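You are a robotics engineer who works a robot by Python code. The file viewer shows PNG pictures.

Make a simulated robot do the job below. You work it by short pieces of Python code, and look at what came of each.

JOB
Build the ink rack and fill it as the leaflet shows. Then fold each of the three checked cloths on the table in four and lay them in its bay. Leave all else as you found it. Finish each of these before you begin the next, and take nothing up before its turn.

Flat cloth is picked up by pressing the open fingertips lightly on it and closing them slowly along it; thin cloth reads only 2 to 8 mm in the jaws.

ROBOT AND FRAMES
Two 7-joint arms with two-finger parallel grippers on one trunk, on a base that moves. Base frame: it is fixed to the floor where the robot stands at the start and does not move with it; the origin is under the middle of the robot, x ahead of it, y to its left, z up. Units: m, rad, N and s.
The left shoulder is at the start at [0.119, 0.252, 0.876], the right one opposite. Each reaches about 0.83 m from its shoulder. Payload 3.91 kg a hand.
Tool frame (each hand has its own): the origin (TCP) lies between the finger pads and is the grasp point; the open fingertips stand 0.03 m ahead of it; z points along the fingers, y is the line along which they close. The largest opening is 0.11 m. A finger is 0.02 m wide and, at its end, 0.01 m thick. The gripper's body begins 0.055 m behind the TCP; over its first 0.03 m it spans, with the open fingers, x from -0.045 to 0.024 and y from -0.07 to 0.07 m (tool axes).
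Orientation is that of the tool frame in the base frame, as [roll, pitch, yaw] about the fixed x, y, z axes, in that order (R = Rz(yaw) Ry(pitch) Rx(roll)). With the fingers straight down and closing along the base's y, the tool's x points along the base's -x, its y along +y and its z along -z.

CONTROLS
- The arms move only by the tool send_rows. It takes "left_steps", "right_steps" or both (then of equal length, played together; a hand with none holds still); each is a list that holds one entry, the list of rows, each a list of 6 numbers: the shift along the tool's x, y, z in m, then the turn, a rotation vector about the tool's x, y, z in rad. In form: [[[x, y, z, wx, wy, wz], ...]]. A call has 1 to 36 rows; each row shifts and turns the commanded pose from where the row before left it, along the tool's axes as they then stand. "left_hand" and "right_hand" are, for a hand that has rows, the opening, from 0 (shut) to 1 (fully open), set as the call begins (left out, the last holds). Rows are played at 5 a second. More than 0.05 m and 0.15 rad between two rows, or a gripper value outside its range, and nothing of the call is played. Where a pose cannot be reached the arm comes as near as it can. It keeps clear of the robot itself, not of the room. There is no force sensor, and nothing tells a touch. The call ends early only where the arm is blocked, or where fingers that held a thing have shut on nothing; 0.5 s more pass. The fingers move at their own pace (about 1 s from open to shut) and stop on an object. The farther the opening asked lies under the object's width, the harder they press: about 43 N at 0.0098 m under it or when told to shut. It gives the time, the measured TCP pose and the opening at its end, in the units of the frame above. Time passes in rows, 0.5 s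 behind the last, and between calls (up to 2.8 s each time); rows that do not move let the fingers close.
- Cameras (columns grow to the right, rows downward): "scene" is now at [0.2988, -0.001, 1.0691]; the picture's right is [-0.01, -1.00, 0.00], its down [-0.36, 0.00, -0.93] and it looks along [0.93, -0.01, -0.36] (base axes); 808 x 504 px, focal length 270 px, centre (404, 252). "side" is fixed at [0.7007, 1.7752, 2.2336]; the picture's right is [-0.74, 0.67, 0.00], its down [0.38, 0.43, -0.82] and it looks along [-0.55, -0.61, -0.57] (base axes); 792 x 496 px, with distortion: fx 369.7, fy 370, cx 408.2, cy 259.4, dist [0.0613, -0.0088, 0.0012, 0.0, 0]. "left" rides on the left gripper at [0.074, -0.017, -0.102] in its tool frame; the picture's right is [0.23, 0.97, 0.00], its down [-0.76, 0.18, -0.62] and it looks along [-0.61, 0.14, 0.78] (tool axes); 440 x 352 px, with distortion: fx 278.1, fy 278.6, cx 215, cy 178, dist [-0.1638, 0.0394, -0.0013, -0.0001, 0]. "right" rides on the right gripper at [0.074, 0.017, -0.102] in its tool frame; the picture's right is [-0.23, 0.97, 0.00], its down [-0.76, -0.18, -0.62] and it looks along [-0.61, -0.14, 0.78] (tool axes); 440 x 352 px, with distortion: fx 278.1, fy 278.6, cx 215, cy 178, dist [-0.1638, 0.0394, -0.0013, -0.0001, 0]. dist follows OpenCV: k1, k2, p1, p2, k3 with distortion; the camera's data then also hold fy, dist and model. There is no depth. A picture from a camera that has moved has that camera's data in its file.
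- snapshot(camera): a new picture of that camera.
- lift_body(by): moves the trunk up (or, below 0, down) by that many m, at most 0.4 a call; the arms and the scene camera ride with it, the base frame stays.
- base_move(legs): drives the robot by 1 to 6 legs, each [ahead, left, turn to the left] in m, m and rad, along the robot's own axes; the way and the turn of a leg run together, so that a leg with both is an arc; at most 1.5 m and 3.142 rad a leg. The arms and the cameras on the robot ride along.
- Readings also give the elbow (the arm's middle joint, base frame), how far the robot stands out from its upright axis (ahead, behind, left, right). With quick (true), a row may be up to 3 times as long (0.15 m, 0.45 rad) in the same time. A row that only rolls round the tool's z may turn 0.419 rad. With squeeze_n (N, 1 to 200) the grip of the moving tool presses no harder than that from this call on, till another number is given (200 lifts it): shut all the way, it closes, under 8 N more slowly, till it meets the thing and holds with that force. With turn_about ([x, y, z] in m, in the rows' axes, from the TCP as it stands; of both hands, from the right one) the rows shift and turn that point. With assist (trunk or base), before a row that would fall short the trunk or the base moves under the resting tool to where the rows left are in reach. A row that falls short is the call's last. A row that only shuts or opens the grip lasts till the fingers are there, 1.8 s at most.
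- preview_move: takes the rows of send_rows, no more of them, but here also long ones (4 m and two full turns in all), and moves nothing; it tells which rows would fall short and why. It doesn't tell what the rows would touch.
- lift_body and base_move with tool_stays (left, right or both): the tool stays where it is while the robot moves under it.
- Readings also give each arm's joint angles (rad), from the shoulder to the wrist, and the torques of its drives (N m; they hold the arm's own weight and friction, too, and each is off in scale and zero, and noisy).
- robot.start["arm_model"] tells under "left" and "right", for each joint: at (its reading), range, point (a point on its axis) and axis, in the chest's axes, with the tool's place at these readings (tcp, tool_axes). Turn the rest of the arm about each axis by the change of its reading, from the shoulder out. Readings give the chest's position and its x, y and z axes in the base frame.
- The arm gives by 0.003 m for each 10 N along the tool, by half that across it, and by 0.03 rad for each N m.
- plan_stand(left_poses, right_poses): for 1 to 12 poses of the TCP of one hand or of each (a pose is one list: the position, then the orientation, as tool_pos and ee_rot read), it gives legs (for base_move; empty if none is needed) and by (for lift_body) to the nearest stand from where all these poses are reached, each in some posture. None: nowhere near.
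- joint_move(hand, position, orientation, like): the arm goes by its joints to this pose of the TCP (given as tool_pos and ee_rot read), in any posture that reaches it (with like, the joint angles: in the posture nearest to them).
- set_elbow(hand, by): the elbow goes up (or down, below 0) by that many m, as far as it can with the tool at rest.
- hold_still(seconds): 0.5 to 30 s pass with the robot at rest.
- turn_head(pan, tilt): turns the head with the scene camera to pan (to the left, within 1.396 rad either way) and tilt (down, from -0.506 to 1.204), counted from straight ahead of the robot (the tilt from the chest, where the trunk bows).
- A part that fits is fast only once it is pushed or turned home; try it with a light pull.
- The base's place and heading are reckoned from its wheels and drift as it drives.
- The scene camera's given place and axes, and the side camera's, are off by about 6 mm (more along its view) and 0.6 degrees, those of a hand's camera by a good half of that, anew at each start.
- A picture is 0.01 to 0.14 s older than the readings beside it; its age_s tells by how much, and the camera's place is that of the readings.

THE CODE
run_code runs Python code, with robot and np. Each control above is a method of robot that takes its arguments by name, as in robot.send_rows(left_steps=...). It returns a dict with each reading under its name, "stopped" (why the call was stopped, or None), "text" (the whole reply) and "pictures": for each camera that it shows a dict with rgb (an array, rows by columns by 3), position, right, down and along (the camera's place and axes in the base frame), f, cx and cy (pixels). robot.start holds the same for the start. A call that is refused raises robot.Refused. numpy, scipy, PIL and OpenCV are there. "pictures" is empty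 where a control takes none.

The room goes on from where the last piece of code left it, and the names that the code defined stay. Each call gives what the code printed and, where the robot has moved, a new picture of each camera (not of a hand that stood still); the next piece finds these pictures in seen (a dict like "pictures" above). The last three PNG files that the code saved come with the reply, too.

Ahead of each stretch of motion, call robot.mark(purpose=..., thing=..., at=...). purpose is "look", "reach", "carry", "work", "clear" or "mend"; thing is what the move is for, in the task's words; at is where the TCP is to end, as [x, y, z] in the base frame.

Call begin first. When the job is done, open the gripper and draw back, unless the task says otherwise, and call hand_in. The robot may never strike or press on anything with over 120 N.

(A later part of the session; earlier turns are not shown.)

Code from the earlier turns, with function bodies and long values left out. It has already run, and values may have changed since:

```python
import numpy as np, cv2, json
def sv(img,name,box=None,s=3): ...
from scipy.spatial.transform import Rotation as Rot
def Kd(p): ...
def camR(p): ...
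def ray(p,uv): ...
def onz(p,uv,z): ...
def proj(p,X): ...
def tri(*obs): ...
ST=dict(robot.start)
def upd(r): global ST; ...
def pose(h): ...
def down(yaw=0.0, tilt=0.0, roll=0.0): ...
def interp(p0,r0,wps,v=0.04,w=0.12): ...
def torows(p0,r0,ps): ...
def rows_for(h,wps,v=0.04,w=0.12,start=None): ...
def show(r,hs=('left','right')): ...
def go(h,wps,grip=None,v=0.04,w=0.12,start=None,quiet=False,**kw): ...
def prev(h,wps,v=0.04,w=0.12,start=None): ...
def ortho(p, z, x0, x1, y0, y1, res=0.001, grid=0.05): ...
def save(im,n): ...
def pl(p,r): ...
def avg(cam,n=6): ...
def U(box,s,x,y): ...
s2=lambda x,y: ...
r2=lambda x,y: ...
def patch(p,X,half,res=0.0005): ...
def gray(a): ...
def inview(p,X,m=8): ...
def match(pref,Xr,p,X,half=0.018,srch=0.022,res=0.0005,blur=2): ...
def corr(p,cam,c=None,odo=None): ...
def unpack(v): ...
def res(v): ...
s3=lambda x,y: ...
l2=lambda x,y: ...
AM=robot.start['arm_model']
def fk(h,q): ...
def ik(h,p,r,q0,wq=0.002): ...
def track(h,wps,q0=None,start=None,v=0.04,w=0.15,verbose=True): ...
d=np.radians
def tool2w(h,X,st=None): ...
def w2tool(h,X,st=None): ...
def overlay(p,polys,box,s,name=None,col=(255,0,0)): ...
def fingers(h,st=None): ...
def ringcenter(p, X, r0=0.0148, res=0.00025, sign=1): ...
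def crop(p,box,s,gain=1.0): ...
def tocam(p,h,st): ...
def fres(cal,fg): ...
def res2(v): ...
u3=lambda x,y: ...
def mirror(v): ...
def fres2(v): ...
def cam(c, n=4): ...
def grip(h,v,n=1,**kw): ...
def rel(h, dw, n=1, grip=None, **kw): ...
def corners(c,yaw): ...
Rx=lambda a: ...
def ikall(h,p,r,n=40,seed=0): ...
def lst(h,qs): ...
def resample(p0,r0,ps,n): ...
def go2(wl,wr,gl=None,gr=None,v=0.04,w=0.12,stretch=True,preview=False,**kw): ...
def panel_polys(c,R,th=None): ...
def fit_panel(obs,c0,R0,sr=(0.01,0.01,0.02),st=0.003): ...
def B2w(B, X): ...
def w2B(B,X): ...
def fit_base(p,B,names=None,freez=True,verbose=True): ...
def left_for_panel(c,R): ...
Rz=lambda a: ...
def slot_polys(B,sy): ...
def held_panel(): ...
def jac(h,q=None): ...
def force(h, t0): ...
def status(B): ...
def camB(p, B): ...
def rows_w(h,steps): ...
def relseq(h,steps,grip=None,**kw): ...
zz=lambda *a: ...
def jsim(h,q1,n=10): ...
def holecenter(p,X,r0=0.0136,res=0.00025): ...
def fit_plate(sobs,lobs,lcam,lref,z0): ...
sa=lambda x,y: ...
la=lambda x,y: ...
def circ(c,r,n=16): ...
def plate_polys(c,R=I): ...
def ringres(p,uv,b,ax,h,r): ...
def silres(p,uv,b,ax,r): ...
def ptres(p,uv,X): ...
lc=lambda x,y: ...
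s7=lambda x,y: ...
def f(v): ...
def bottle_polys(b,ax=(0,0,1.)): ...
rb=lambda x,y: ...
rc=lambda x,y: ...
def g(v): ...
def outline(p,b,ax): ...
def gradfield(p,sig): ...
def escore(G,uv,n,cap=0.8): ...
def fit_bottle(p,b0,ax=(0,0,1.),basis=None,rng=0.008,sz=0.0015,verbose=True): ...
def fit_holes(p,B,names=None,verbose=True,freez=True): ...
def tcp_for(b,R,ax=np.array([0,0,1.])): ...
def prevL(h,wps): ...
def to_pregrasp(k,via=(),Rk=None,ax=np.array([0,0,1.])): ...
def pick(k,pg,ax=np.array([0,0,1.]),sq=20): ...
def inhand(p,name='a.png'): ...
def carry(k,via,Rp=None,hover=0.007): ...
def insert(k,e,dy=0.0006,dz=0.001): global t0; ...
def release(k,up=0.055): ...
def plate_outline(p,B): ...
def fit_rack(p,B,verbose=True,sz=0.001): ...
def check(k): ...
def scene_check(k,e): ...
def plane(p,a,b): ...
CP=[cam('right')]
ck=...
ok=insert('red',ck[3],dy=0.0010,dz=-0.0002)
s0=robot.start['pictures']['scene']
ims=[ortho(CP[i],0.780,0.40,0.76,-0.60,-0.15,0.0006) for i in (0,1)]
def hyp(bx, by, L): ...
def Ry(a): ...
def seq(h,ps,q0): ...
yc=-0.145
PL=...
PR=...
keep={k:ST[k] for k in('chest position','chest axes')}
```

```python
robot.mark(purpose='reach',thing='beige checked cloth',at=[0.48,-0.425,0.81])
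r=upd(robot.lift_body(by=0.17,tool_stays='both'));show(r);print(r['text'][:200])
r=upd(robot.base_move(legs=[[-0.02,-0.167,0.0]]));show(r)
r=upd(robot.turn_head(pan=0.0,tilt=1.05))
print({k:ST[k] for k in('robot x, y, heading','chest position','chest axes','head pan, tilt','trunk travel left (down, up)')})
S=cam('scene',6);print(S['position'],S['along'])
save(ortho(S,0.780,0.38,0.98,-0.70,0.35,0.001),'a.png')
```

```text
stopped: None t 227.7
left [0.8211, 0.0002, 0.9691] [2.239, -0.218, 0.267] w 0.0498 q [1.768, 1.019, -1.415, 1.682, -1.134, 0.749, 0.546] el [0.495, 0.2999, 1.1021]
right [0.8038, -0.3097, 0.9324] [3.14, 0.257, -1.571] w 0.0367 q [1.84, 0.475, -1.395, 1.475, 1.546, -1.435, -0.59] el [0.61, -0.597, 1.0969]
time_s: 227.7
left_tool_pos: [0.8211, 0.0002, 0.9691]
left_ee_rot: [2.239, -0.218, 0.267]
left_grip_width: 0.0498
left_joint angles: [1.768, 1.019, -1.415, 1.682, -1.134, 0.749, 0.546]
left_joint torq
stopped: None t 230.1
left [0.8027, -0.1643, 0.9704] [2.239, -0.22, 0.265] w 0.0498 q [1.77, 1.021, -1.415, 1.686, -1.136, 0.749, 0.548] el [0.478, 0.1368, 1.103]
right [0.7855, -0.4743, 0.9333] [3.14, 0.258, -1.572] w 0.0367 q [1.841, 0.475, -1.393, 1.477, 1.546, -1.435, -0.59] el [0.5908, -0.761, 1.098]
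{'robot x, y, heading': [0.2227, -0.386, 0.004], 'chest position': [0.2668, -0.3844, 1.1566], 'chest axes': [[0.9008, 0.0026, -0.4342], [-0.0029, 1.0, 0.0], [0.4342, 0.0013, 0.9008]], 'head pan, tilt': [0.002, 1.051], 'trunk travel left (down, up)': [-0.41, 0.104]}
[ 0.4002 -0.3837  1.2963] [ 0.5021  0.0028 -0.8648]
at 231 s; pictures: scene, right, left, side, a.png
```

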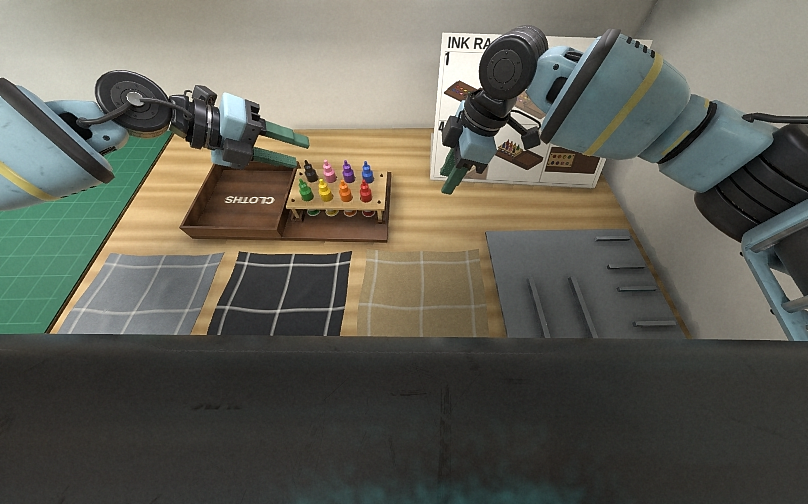

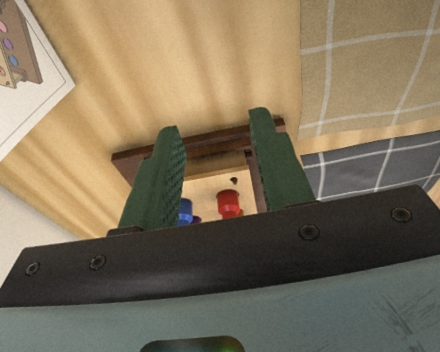

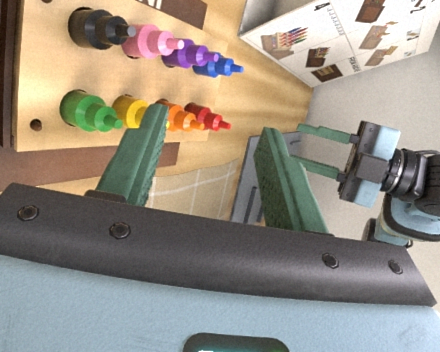

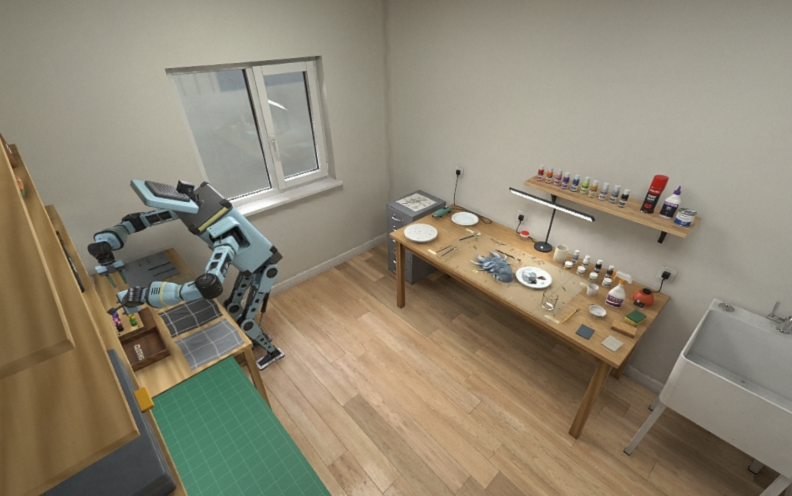

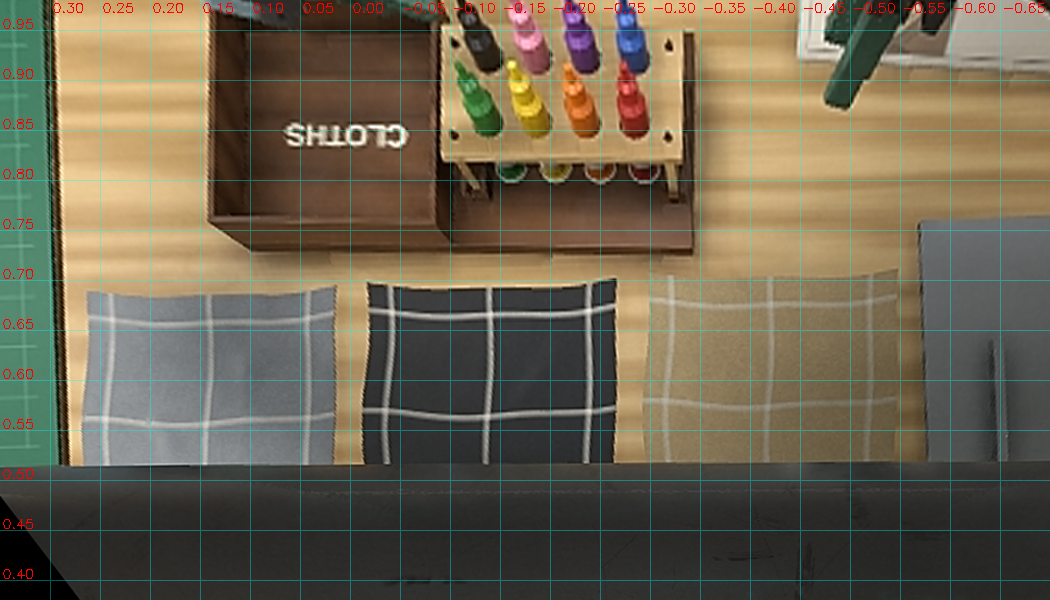

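```python
def prev2(wl,wr):
    def rows(h,wps):
        p0,r0=pose(h);ps=[];r=r0
        for w in wps: r=w[1] if w[1] is not None else r;ps.append((np.array(w[0],float),r))
        return torows(p0,r0,ps)
    r=robot.preview_move(left_steps=[rows('left',wl)],right_steps=[rows('right',wr)]);print(r['text']);return r
def tip(p,R): return (np.array(p,float)-R.apply([0,0,0.03]),R)
ZT=0.780;yc=-0.419
for tl in (0,-8):
    RL=down(d(180),0);RR=down(0,d(tl))
    def path(x,R,R2): return [tip([x,yc,ZT+0.06],R),tip([x,yc,ZT],R),tip([x,yc+0.08,ZT+0.115],Rx(d(12))*R2),tip([x,yc+0.05,ZT+0.085],Rx(d(15))*R2),tip([x,yc-0.03,ZT+0.015],Rx(d(25))*R2),tip([x,yc-0.06,ZT+0.05],Rx(d(25))*R2)]
    prev2(path(0.676,RL,RL),path(0.474,down(0,0),RR))
```

```text
left hand would fall short: row 6 (row 6: the arm would meet the robot's body; short by 0.035 m and 0.0 rad; no clear posture reaches the last pose from here; it does with the base 0.0 m ahead and -0.1 to the left; it does with the tool turned by [-0.192, -0.175, -0.07] rad about the base axes; with assist the robot looks for a place from which the rows are in reach)
right hand would fall short: row 6 (row 6: joint 4 at its end (1 is at the shoulder); short by 0.039 m and 0.0 rad; the last pose is in reach with the trunk moved by 0.05 m; with assist the robot looks for a place from which the rows are in reach)
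left hand would fall short: row 6 (row 6: the arm would meet the robot's body; short by 0.035 m and 0.0 rad; no clear posture reaches the last pose from here; it does with the base 0.0 m ahead and -0.1 to the left; it does with the tool turned by [-0.192, -0.175, -0.07] rad about the base axes; with assist the robot looks for a place from which the rows are in reach)
at 231 s; pictures: scene, side
```

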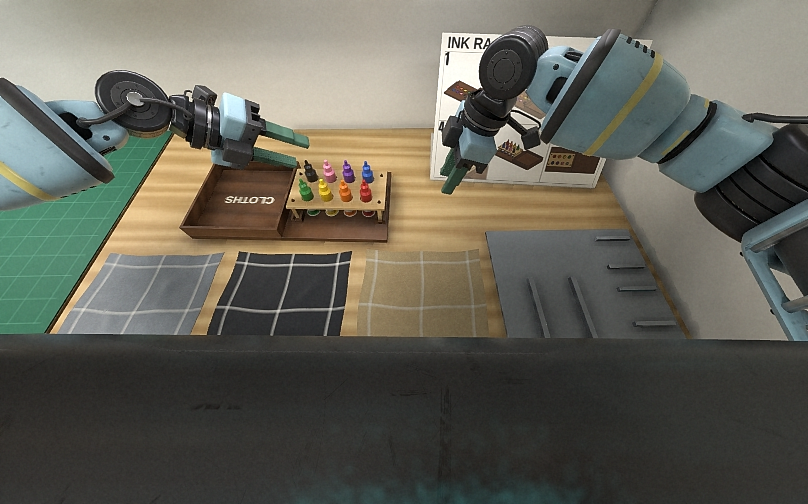

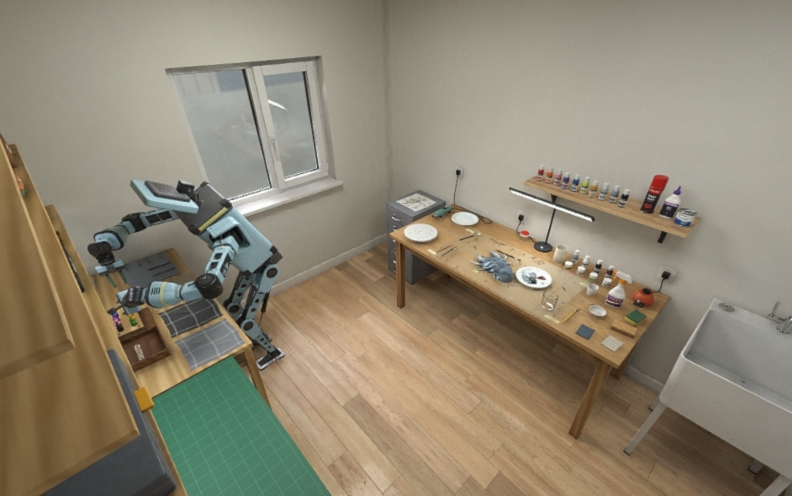

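```python
for tl,ro in ((-8,-20),(-8,-10),(0,-10)):
    RL=down(d(180),0);RR=down(0,d(tl))
    def path(x,R,R2): return [tip([x,yc,ZT+0.06],R),tip([x,yc,ZT],R),tip([x,yc-0.02,ZT+0.115],R2),tip([x,yc+0.01,ZT+0.085],Rx(d(ro/2))*R2),tip([x,yc+0.09,ZT+0.015],Rx(d(ro))*R2),tip([x,yc+0.12,ZT+0.05],Rx(d(ro))*R2)]
    print('--',tl,ro);prev2(path(0.676,RL,RL),path(0.474,down(0,0),RR))
ym=yc+0.05
for nm,RL2,RR2 in(('out',down(d(265),d(17)),down(d(90),d(17))),('in',down(d(90),d(-28)),down(d(90),d(8)))):
    ro=-10;RR=down(0,d(-8))
    wl=path(0.676,RL,RL)[4:]+[tip([0.64,ym+0.12,ZT+0.07],down(d(225 if nm=='out' else 135),0)),tip([0.58,ym+0.05,ZT+0.05],RL2),tip([0.58,ym+0.043,ZT],RL2),tip([0.60,ym+0.043,ZT+0.16],RL2),tip([0.66,ym+0.043,ZT+0.16],Ry(d(-20))*RL2)]
    wr=path(0.474,RR,RR)[4:]+[tip([0.52,ym-0.06,ZT+0.07],down(d(45),0)),tip([0.58,ym-0.05,ZT+0.05],RR2),tip([0.58,ym-0.043,ZT],RR2),tip([0.60,ym-0.043,ZT+0.16],RR2),tip([0.66,ym-0.043,ZT+0.16],Ry(d(-20))*RR2)]
    print('--',nm);prev2(wl,wr)
```

```text
-- -8 -20
every row is in reach
-- -8 -10
every row is in reach
-- 0 -10
every row is in reach
-- out
every row is in reach
-- in
every row is in reach
at 231 s; pictures: scene, side
```

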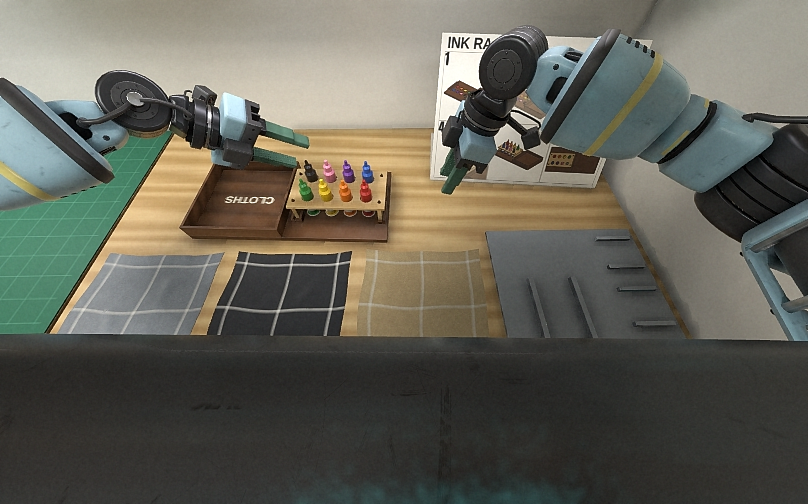

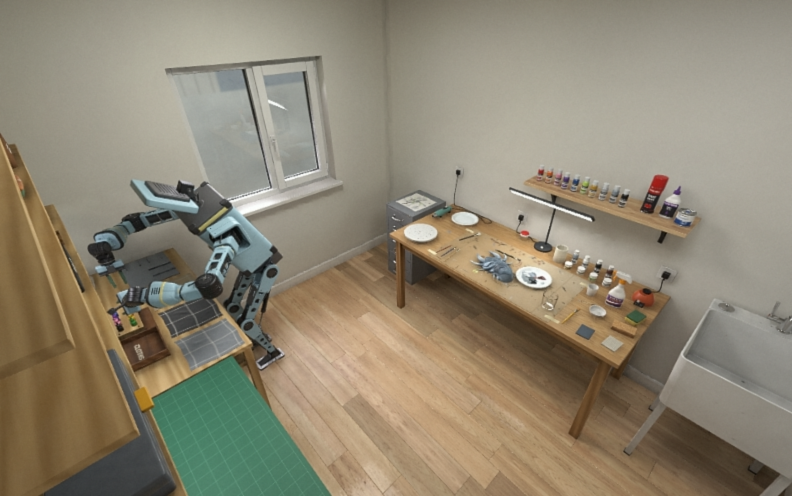

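```python
RL=down(d(180),0);RR=down(0,0)
wl=[([0.745,-0.29,0.955],Rx(d(-25))*down(d(180),d(-10))),tip([0.676,yc,ZT+0.075],RL),tip([0.676,yc,ZT+0.035],RL)]
wr=[([0.62,-0.45,0.915],down(d(45),d(8))),tip([0.49,yc,ZT+0.075],RR),tip([0.476,yc,ZT+0.035],RR)]
q=track('right',wr);track('left',wl)
rr=go2(wl,wr,preview=True)
if 'every row' in rr['text']:
    robot.mark(purpose='reach',thing='beige checked cloth',at=[0.476,yc,ZT+0.03])
    go2(wl,wr,0.05/0.11,0.05/0.11,v=0.042,w=0.13)
    pl,pr=cam('left'),cam('right')
    save(np.hstack([ortho(pl,ZT,0.42,0.76,-0.57,-0.27,0.0005,0.02),ortho(pr,ZT,0.42,0.76,-0.57,-0.27,0.0005,0.02)]),'a.png')
```

```text
[ 0.62  -0.45   0.915] err 0.0000 q [ 1.78  0.52 -1.47  2.14  1.29 -1.57  0.81] margin 0.37 el [ 0.58 -0.78  1.08]
[ 0.49  -0.419  0.885] err 0.0000 q [ 1.61  0.31 -1.52  2.34  1.23 -1.79  1.98] margin 0.18 el [ 0.59 -0.71  1.02]
[ 0.476 -0.419  0.845] err 0.0000 q [ 1.54  0.31 -1.62  2.32  1.1  -1.74  1.99] margin 0.19 el [ 0.57 -0.71  1.  ]
[ 0.745 -0.29   0.955] err 0.0000 q [ 2.02  0.69 -1.64  1.84 -1.58  1.04  1.19] margin 0.67 el [0.56 0.06 1.14]
[ 0.676 -0.419  0.885] err 0.0000 q [ 2.02  0.11 -1.79  1.59 -1.57  1.35  1.48] margin 0.51 el [ 0.62 -0.12  1.14]
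[ 0.676 -0.419  0.845] err 0.0000 q [ 1.96  0.1  -1.84  1.56 -1.63  1.3   1.47] margin 0.50 el [ 0.62 -0.13  1.12]
16 every row is in reach
stopped: None t 235.0
left [0.676, -0.4192, 0.8448] [-3.14, -0.002, 0.0] w 0.0498 q [1.957, 0.096, -1.836, 1.555, -1.632, 1.3, 1.473] el [0.6171, -0.128, 1.1188]
right [0.4759, -0.4187, 0.8444] [-3.14, -0.002, -3.141] w 0.0498 q [1.616, 0.304, -1.679, 2.32, 1.136, -1.669, 2.019] el [0.5852, -0.7071, 1.0171]
at 235 s; pictures: scene, right, left, side, a.png
```

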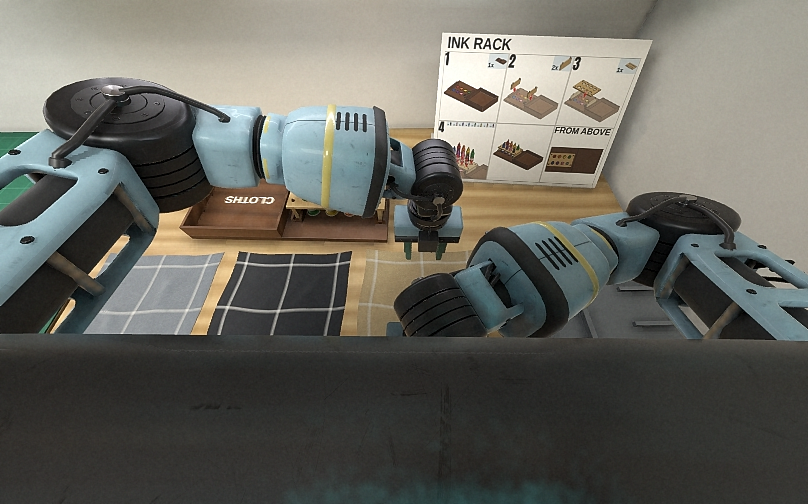

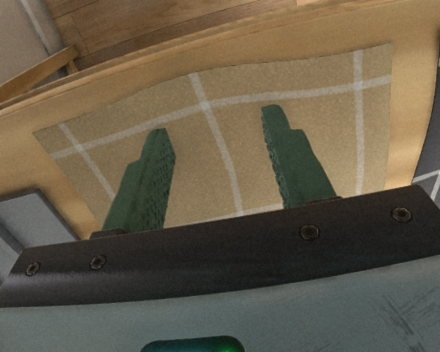

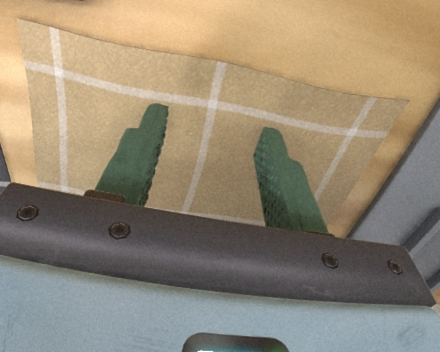

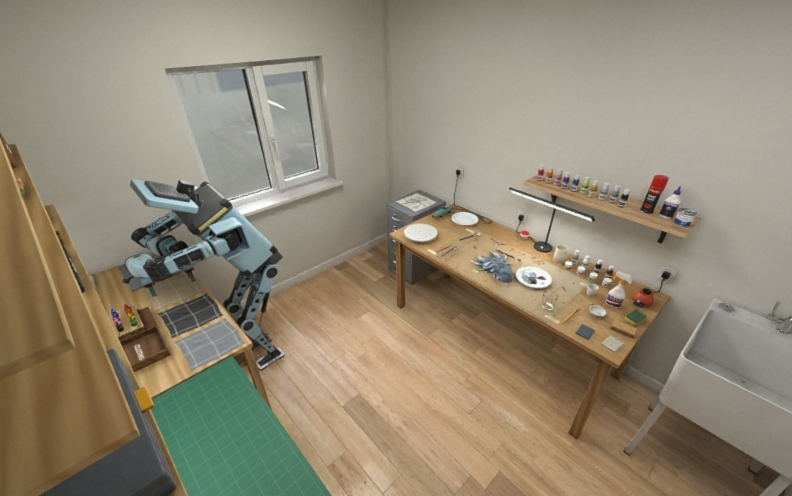

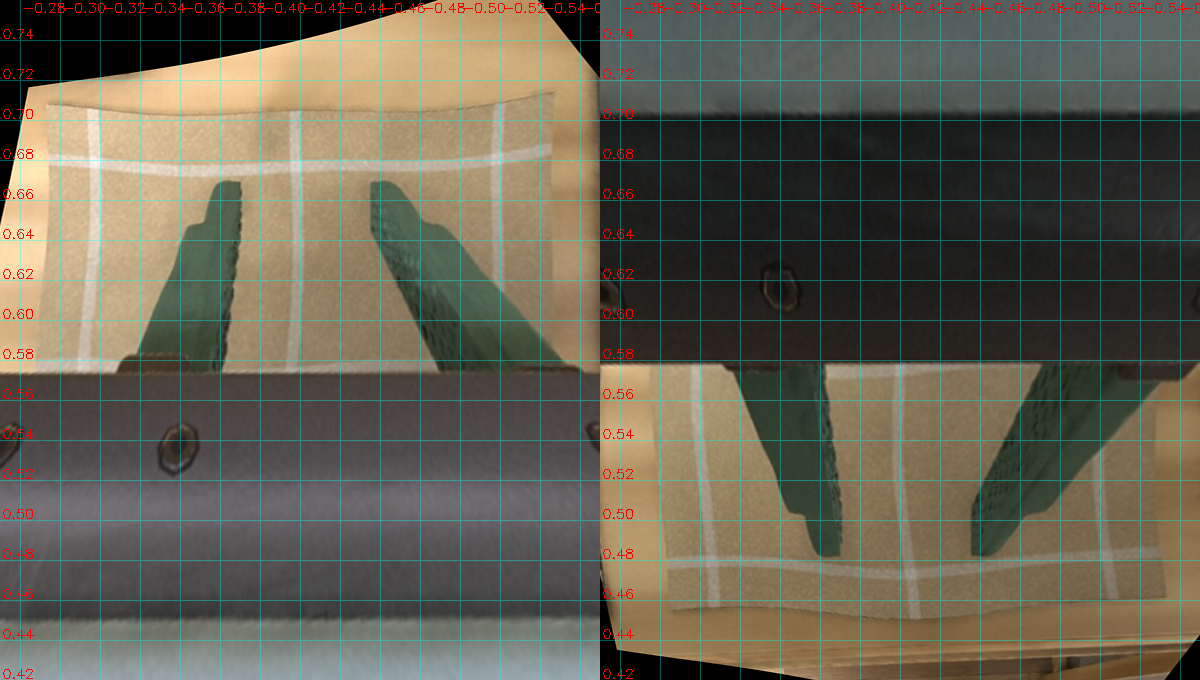

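```python
def rel2(sl,sr,gl=None,gr=None,**kw):
    a={'left_steps':[rows_w('left',[np.array(s,float) for s in sl])],'right_steps':[rows_w('right',[np.array(s,float) for s in sr])]}
    if gl is not None:a['left_hand']=float(gl)
    if gr is not None:a['right_hand']=float(gr)
    r=upd(robot.send_rows(**a,**kw));show(r)
    if r.get('stopped'):print(r['text'])
    return r
def tq(): return {h:np.array(ST[h+'_joint torques']) for h in('left','right')}
def forces(T0):
    for h in('left','right'): print(h,'F',force(h,T0[h]).round(1))
robot.mark(purpose='reach',thing='beige checked cloth',at=[0.473,-0.426,0.808])
go2([([0.678,-0.419,0.822],RL,0.012),([0.678,-0.419,0.816],RL)],[([0.473,-0.426,0.820],RR,0.013),([0.473,-0.426,0.814],RR)])
T0=tq();z0={h:ST[h+'_tool_pos'][2] for h in('left','right')}
rel2(zz(-.003,-.003),zz(-.003,-.003));forces(T0)
print({h:round(ST[h+'_tool_pos'][2]-z0[h]+0.006,4) for h in z0})
```

```text
stopped: None t 236.1
left [0.6778, -0.419, 0.8159] [-3.14, -0.002, 0.0] w 0.0498 q [1.908, 0.082, -1.866, 1.511, -1.67, 1.264, 1.459] el [0.6151, -0.133, 1.102]
right [0.4738, -0.4257, 0.8144] [-3.14, -0.002, -3.14] w 0.0498 q [1.567, 0.335, -1.738, 2.299, 1.045, -1.627, 1.988] el [0.5751, -0.717, 1.0019]
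stopped: None t 236.8
left [0.6778, -0.4191, 0.813] [-3.14, -0.003, 0.0] w 0.0498 q [1.902, 0.079, -1.869, 1.504, -1.676, 1.26, 1.457] el [0.6148, -0.1339, 1.1001]
right [0.4734, -0.4257, 0.8096] [-3.14, 0.0, -3.14] w 0.0498 q [1.56, 0.337, -1.747, 2.29, 1.031, -1.621, 1.983] el [0.574, -0.7169, 1.0001]
left F [ 3.4 -3.2 -8.6  0.3  0.5 -0. ]
right F [-1.   2.5 -2.7 -0.4 -0.1  0. ]
{'left': 0.0031, 'right': 0.0012}
at 237 s; pictures: scene, right, left, side
```

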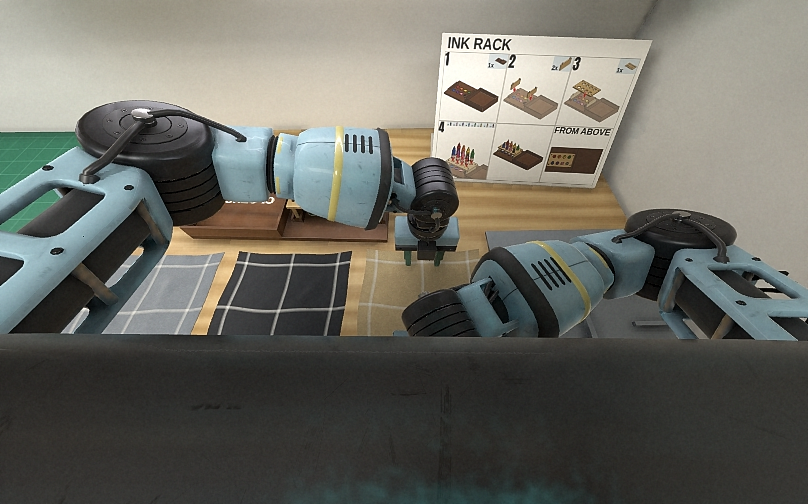

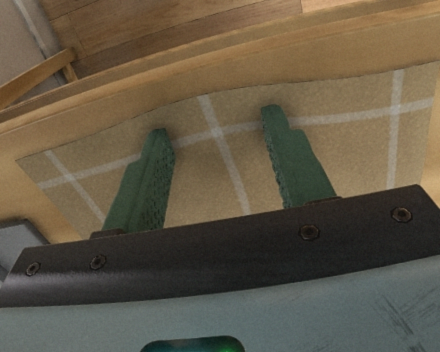

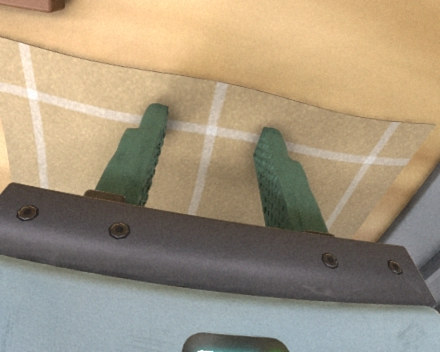

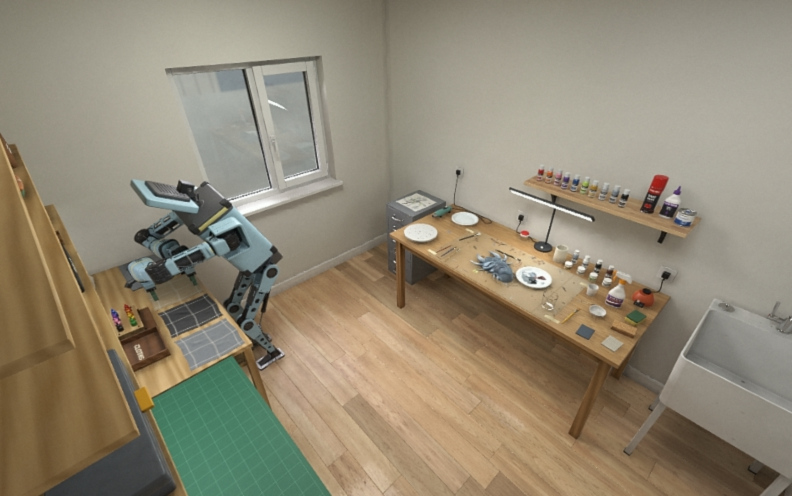

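```python
robot.mark(purpose='work',thing='beige checked cloth',at=[0.473,-0.426,0.809])
rel2([[0,0,0.001]]+[[0,0,0]]*5,[[0,0,-0.001]]+[[0,0,0]]*5,0,0,squeeze_n=7);forces(T0)
```

```text
stopped: None t 241.0
left [0.6783, -0.4192, 0.8131] [-3.138, 0.003, 0.0] w 0.0101 q [1.916, 0.075, -1.883, 1.499, -1.653, 1.25, 1.452] el [0.6149, -0.1351, 1.1031]
right [0.4734, -0.4262, 0.8095] [-3.142, 0.007, 3.136] w 0.0106 q [1.571, 0.335, -1.758, 2.299, 1.028, -1.616, 2.0] el [0.575, -0.7169, 1.0009]
left F [ 1.8 -0.2 -5.3 -0.2  0.3 -0. ]
right F [-0.2  1.8 -5.8 -0.2 -0.  -0. ]
at 241 s; pictures: scene, right, left, side
```

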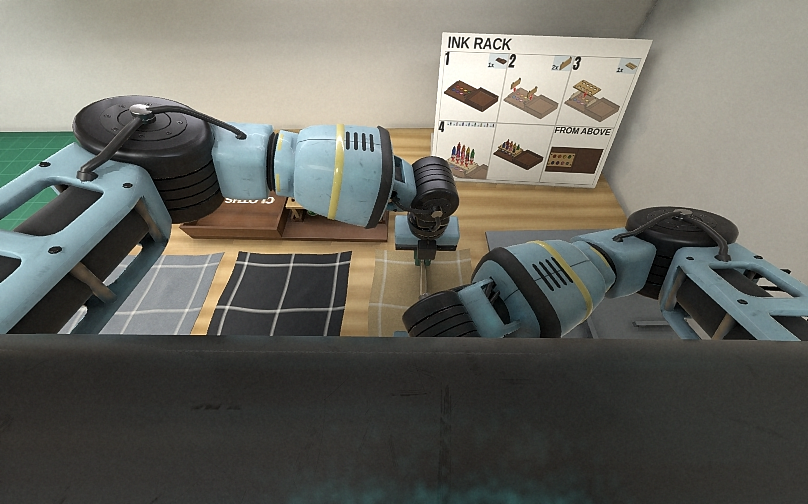

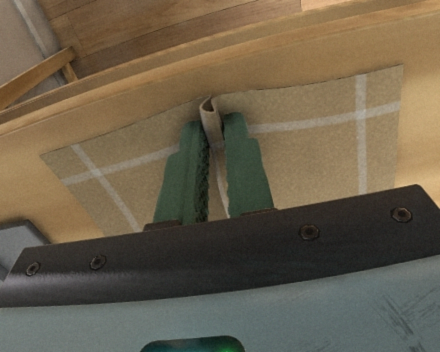

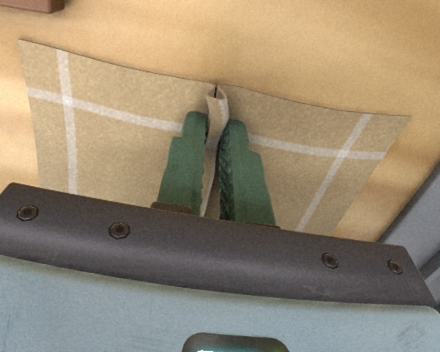

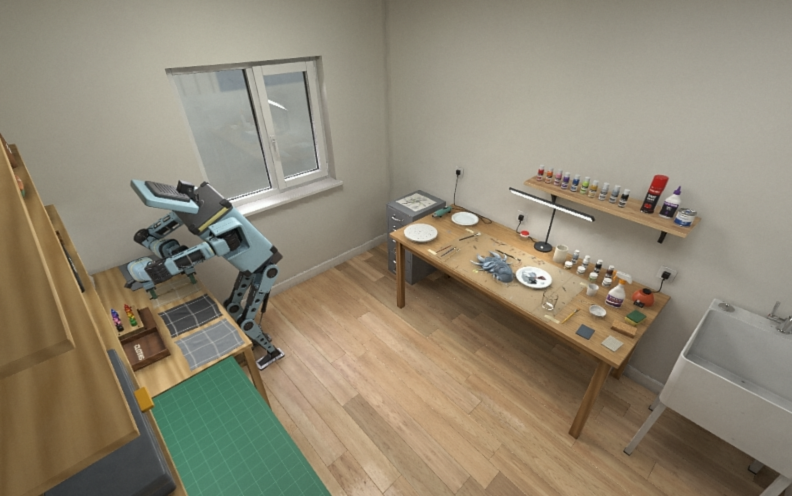

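```python
rel2([[0,0,0]]*2,[[0,0,0]]*2,0,0,squeeze_n=15);forces(T0)
pl,pr=cam('left'),cam('right')
def zoom2(pl,pr,name='a.png',box=(130,60,300,230),s=5):
    f=lambda p:cv2.resize(p['rgb'][box[1]:box[3],box[0]:box[2]],None,fx=s,fy=s,interpolation=cv2.INTER_CUBIC)
    save(np.hstack([f(pl),f(pr)]),name)
zoom2(pl,pr)
```

```text
stopped: None t 241.7
left [0.6782, -0.4191, 0.8132] [-3.138, 0.002, 0.001] w 0.0087 q [1.916, 0.075, -1.883, 1.501, -1.655, 1.25, 1.454] el [0.6151, -0.1348, 1.1042]
right [0.4734, -0.4261, 0.8096] [-3.142, 0.009, 3.136] w 0.0092 q [1.571, 0.335, -1.758, 2.299, 1.026, -1.616, 2.0] el [0.575, -0.7169, 1.0009]
left F [ 2.8 -2.2 -6.3  0.2  0.4 -0.1]
right F [-0.5  1.9 -6.2 -0.3 -0.1  0. ]
at 242 s; pictures: scene, side, a.png
```

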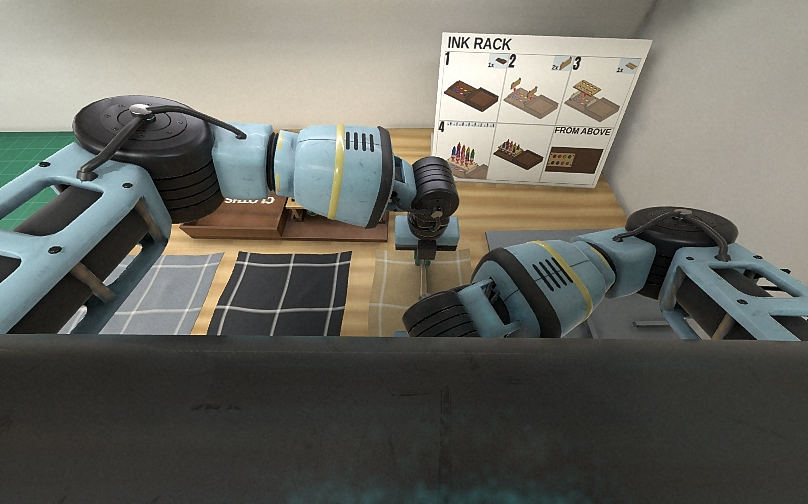

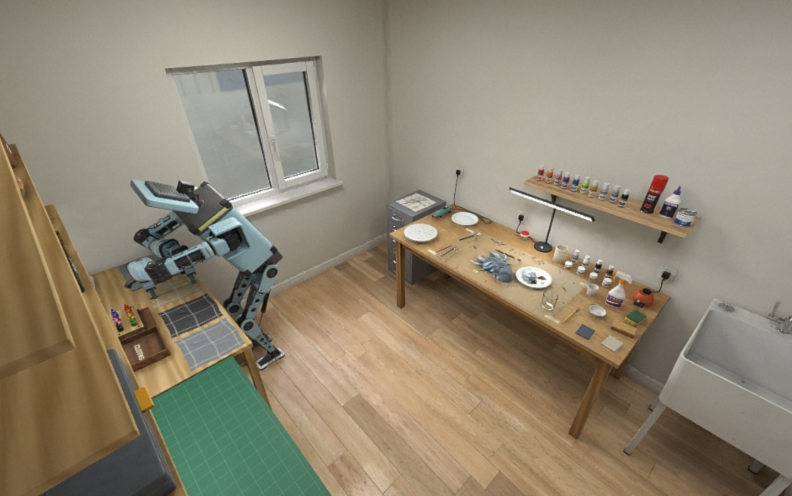

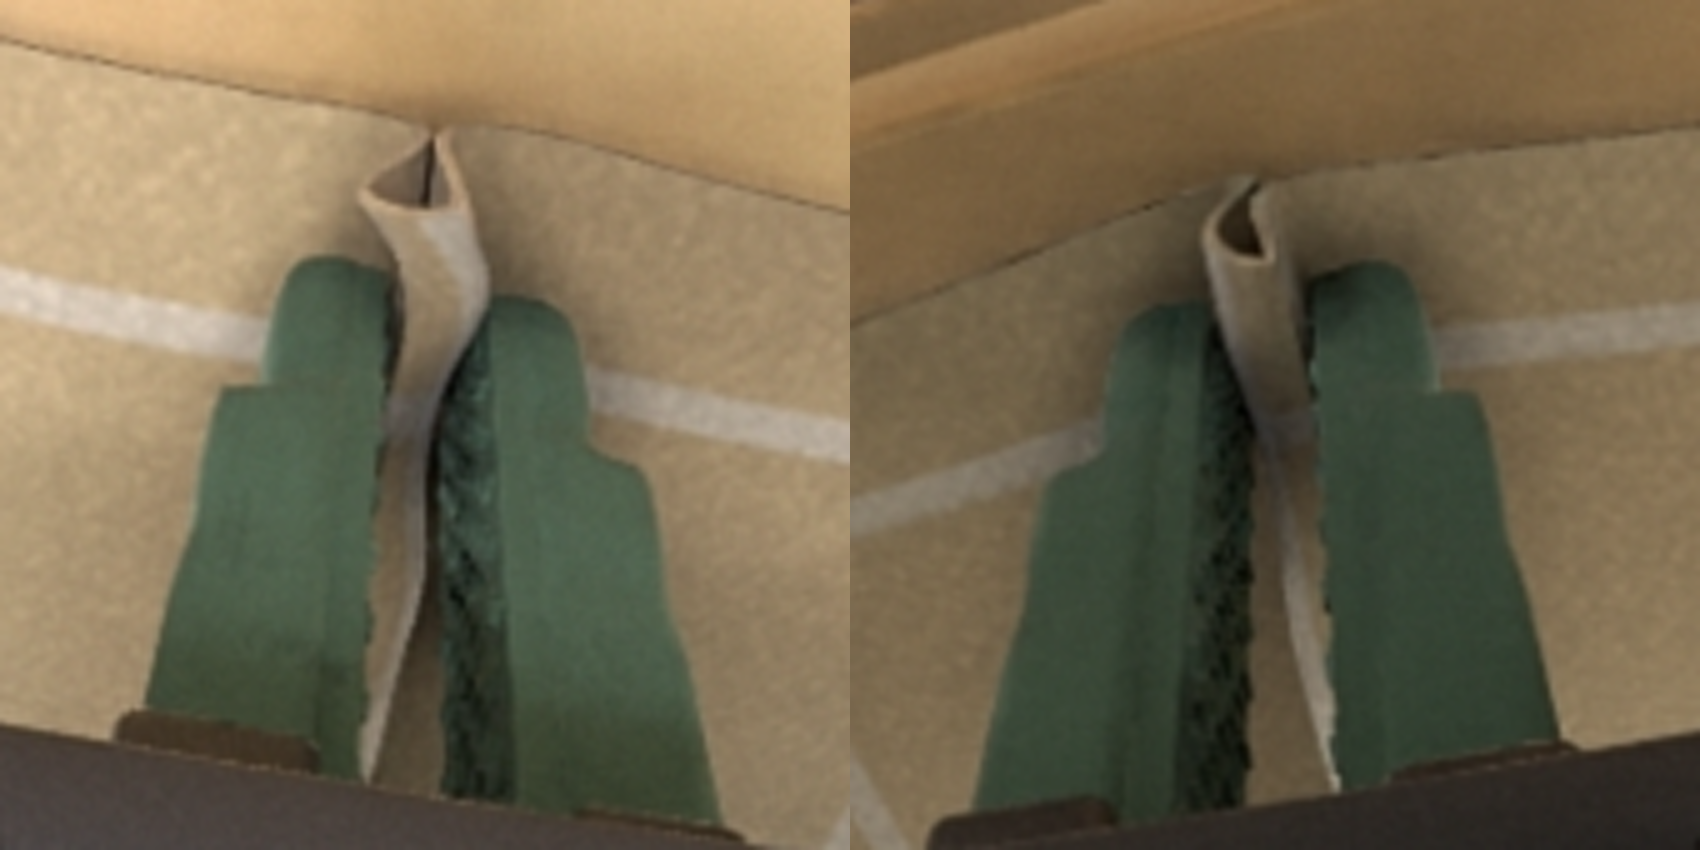

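```python
pL,pR=pose('left')[0],pose('right')[0];PL0,PR0=pL.copy(),pR.copy()
robot.mark(purpose='work',thing='beige checked cloth',at=list(pR+[0,-0.028,0.112]))
go2([(pL+[0,0,0.02],RL,0.01),(pL+[0,-0.028,0.112],RL,0.016)],[(pR+[0,0,0.02],RR,0.01),(pR+[0,-0.028,0.112],RR,0.016)],0,0,squeeze_n=25)
pl,pr=cam('left'),cam('right');zoom2(pl,pr,box=(110,0,330,230),s=4)
sd=robot.snapshot(camera='side')['pictures']['side'];sv(sd['rgb'],'b.png',(100,230,260,350),7)
```

```text
stopped: None t 244.0
left [0.6777, -0.4464, 0.9227] [3.14, 0.002, 0.0] w 0.0059 q [2.072, 0.042, -1.737, 1.524, -1.508, 1.408, 1.47] el [0.6177, -0.1469, 1.1599]
right [0.4745, -0.4546, 0.9192] [3.138, -0.002, 3.14] w 0.0025 q [1.744, 0.398, -1.51, 2.484, 1.375, -1.738, 2.065] el [0.5929, -0.7372, 1.0619]
at 245 s; pictures: scene, right, left, side, a.png, b.png
```

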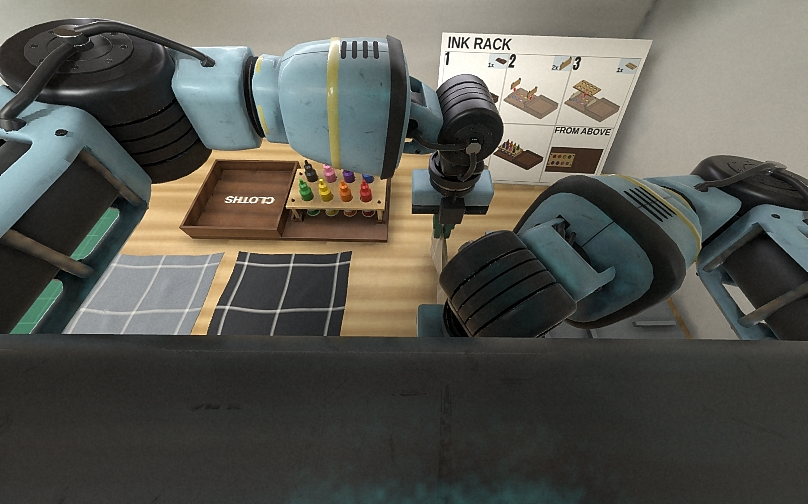

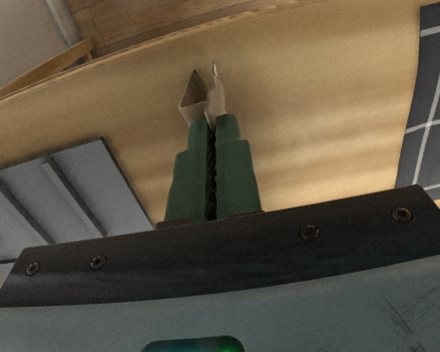

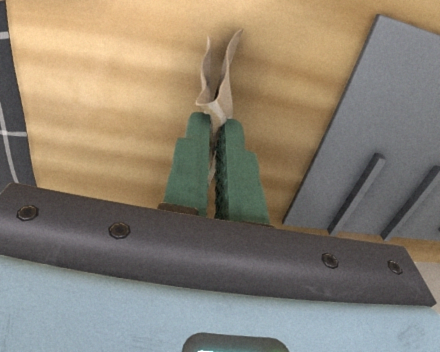

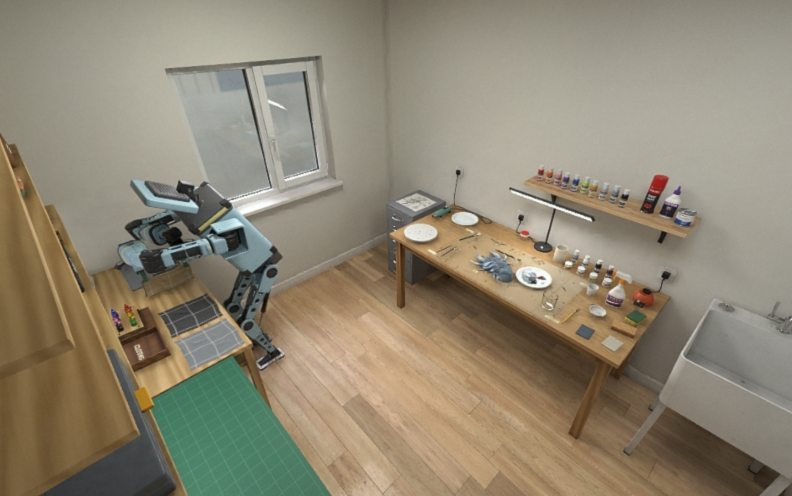

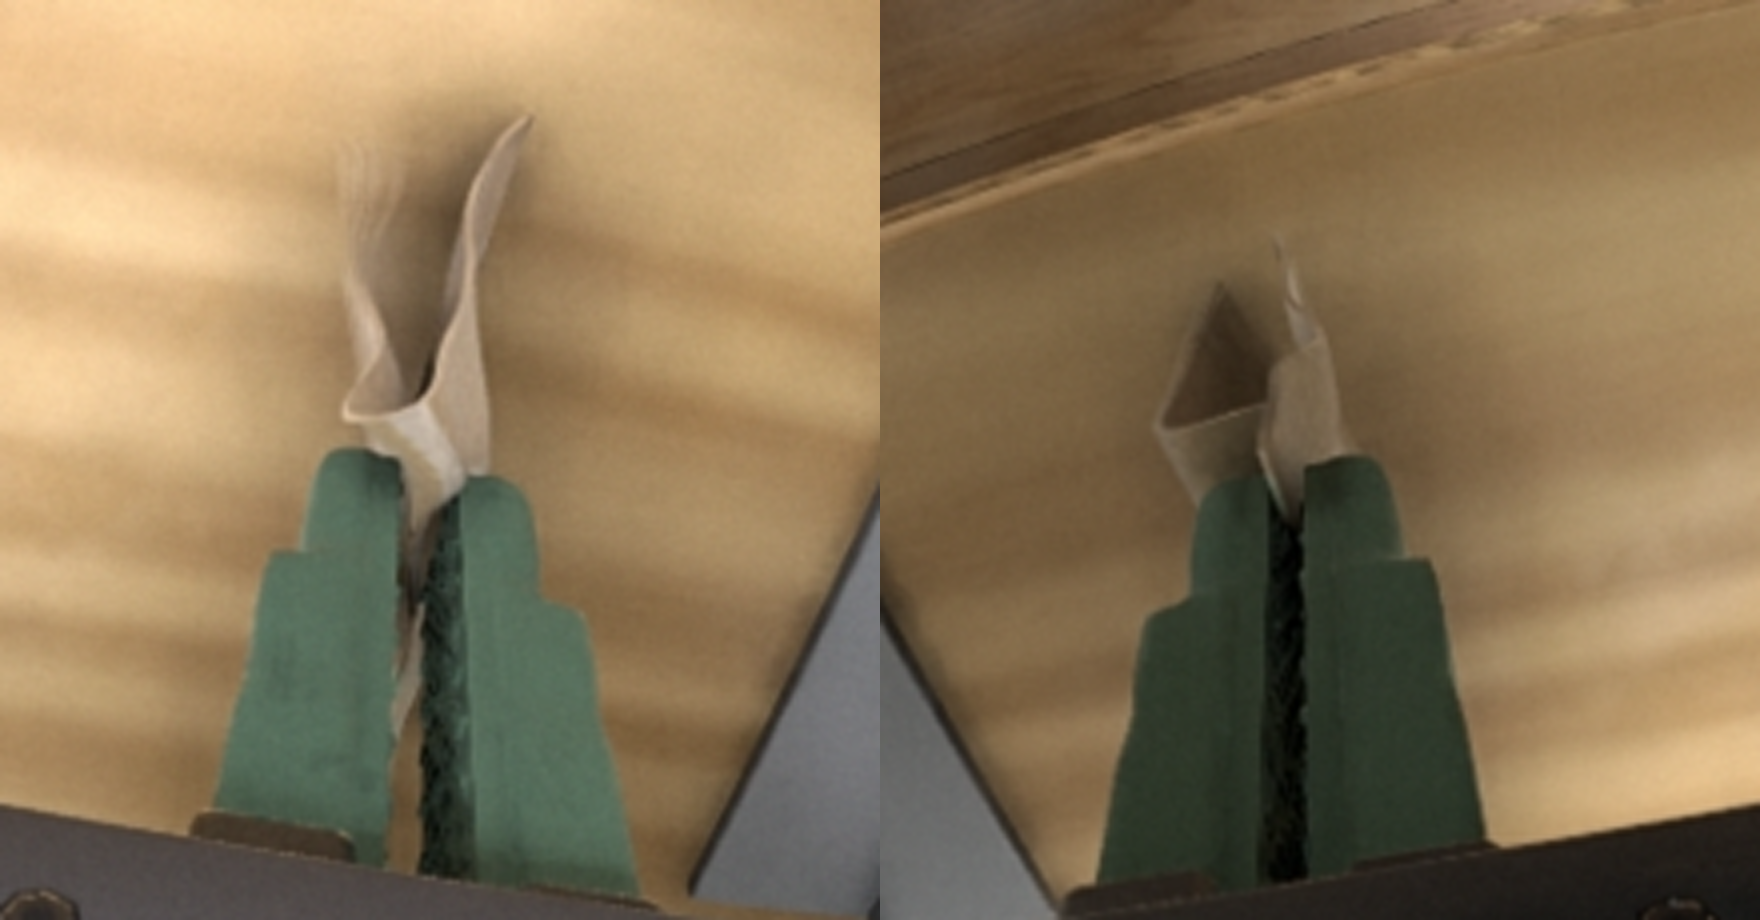

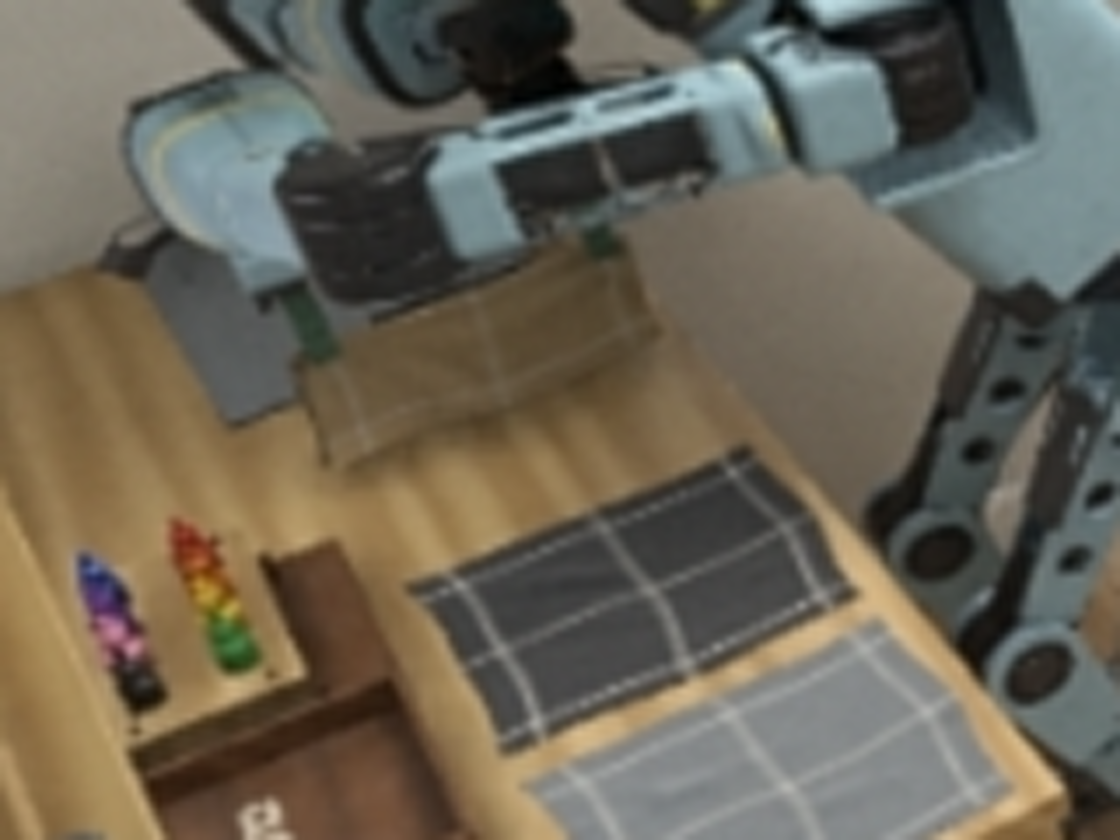

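```python
ZC={'left':0.783,'right':0.7795}   # fingertip height at touch, in each arm's own reckoning
def lay(h,x,y0,R,prof,ro=-20):
    n=len(prof);return [tip([x,y0+s,ZC[h]+hh],Rx(d(ro*(i+1)/n))*R)+(0.014,) for i,(s,hh) in enumerate(prof)]
prof=[(0.025,0.096),(0.06,0.068),(0.098,0.034),(0.122,0.012)]
wl=lay('left',0.678,-0.4464,RL,prof);wr=lay('right',0.4745,-0.4546,RR,[(s*1.08,hh) for s,hh in prof])
rr=go2(wl,wr,preview=True)
if 'every row' in rr['text']:
    robot.mark(purpose='work',thing='beige checked cloth',at=list(wr[-1][0]))
    go2(wl,wr)
    pl,pr=cam('left'),cam('right')
    save(np.hstack([ortho(pl,ZT,0.42,0.76,-0.52,-0.22,0.0005,0.02),ortho(pr,ZT,0.42,0.76,-0.52,-0.22,0.0005,0.02)]),'a.png')
```

```text
14 every row is in reach
stopped: None t 248.6
left [0.6774, -0.3139, 0.8228] [2.789, 0.0, -0.003] w 0.0059 q [1.841, 0.585, -1.796, 1.84, -1.695, 0.965, 1.248] el [0.5709, 0.0279, 1.0888]
right [0.4738, -0.3125, 0.8194] [-2.795, 0.002, -3.14] w 0.0025 q [1.731, -0.236, -1.841, 1.749, 1.414, -1.74, 2.047] el [0.5871, -0.53, 1.0499]
at 249 s; pictures: scene, right, left, side, a.png
```

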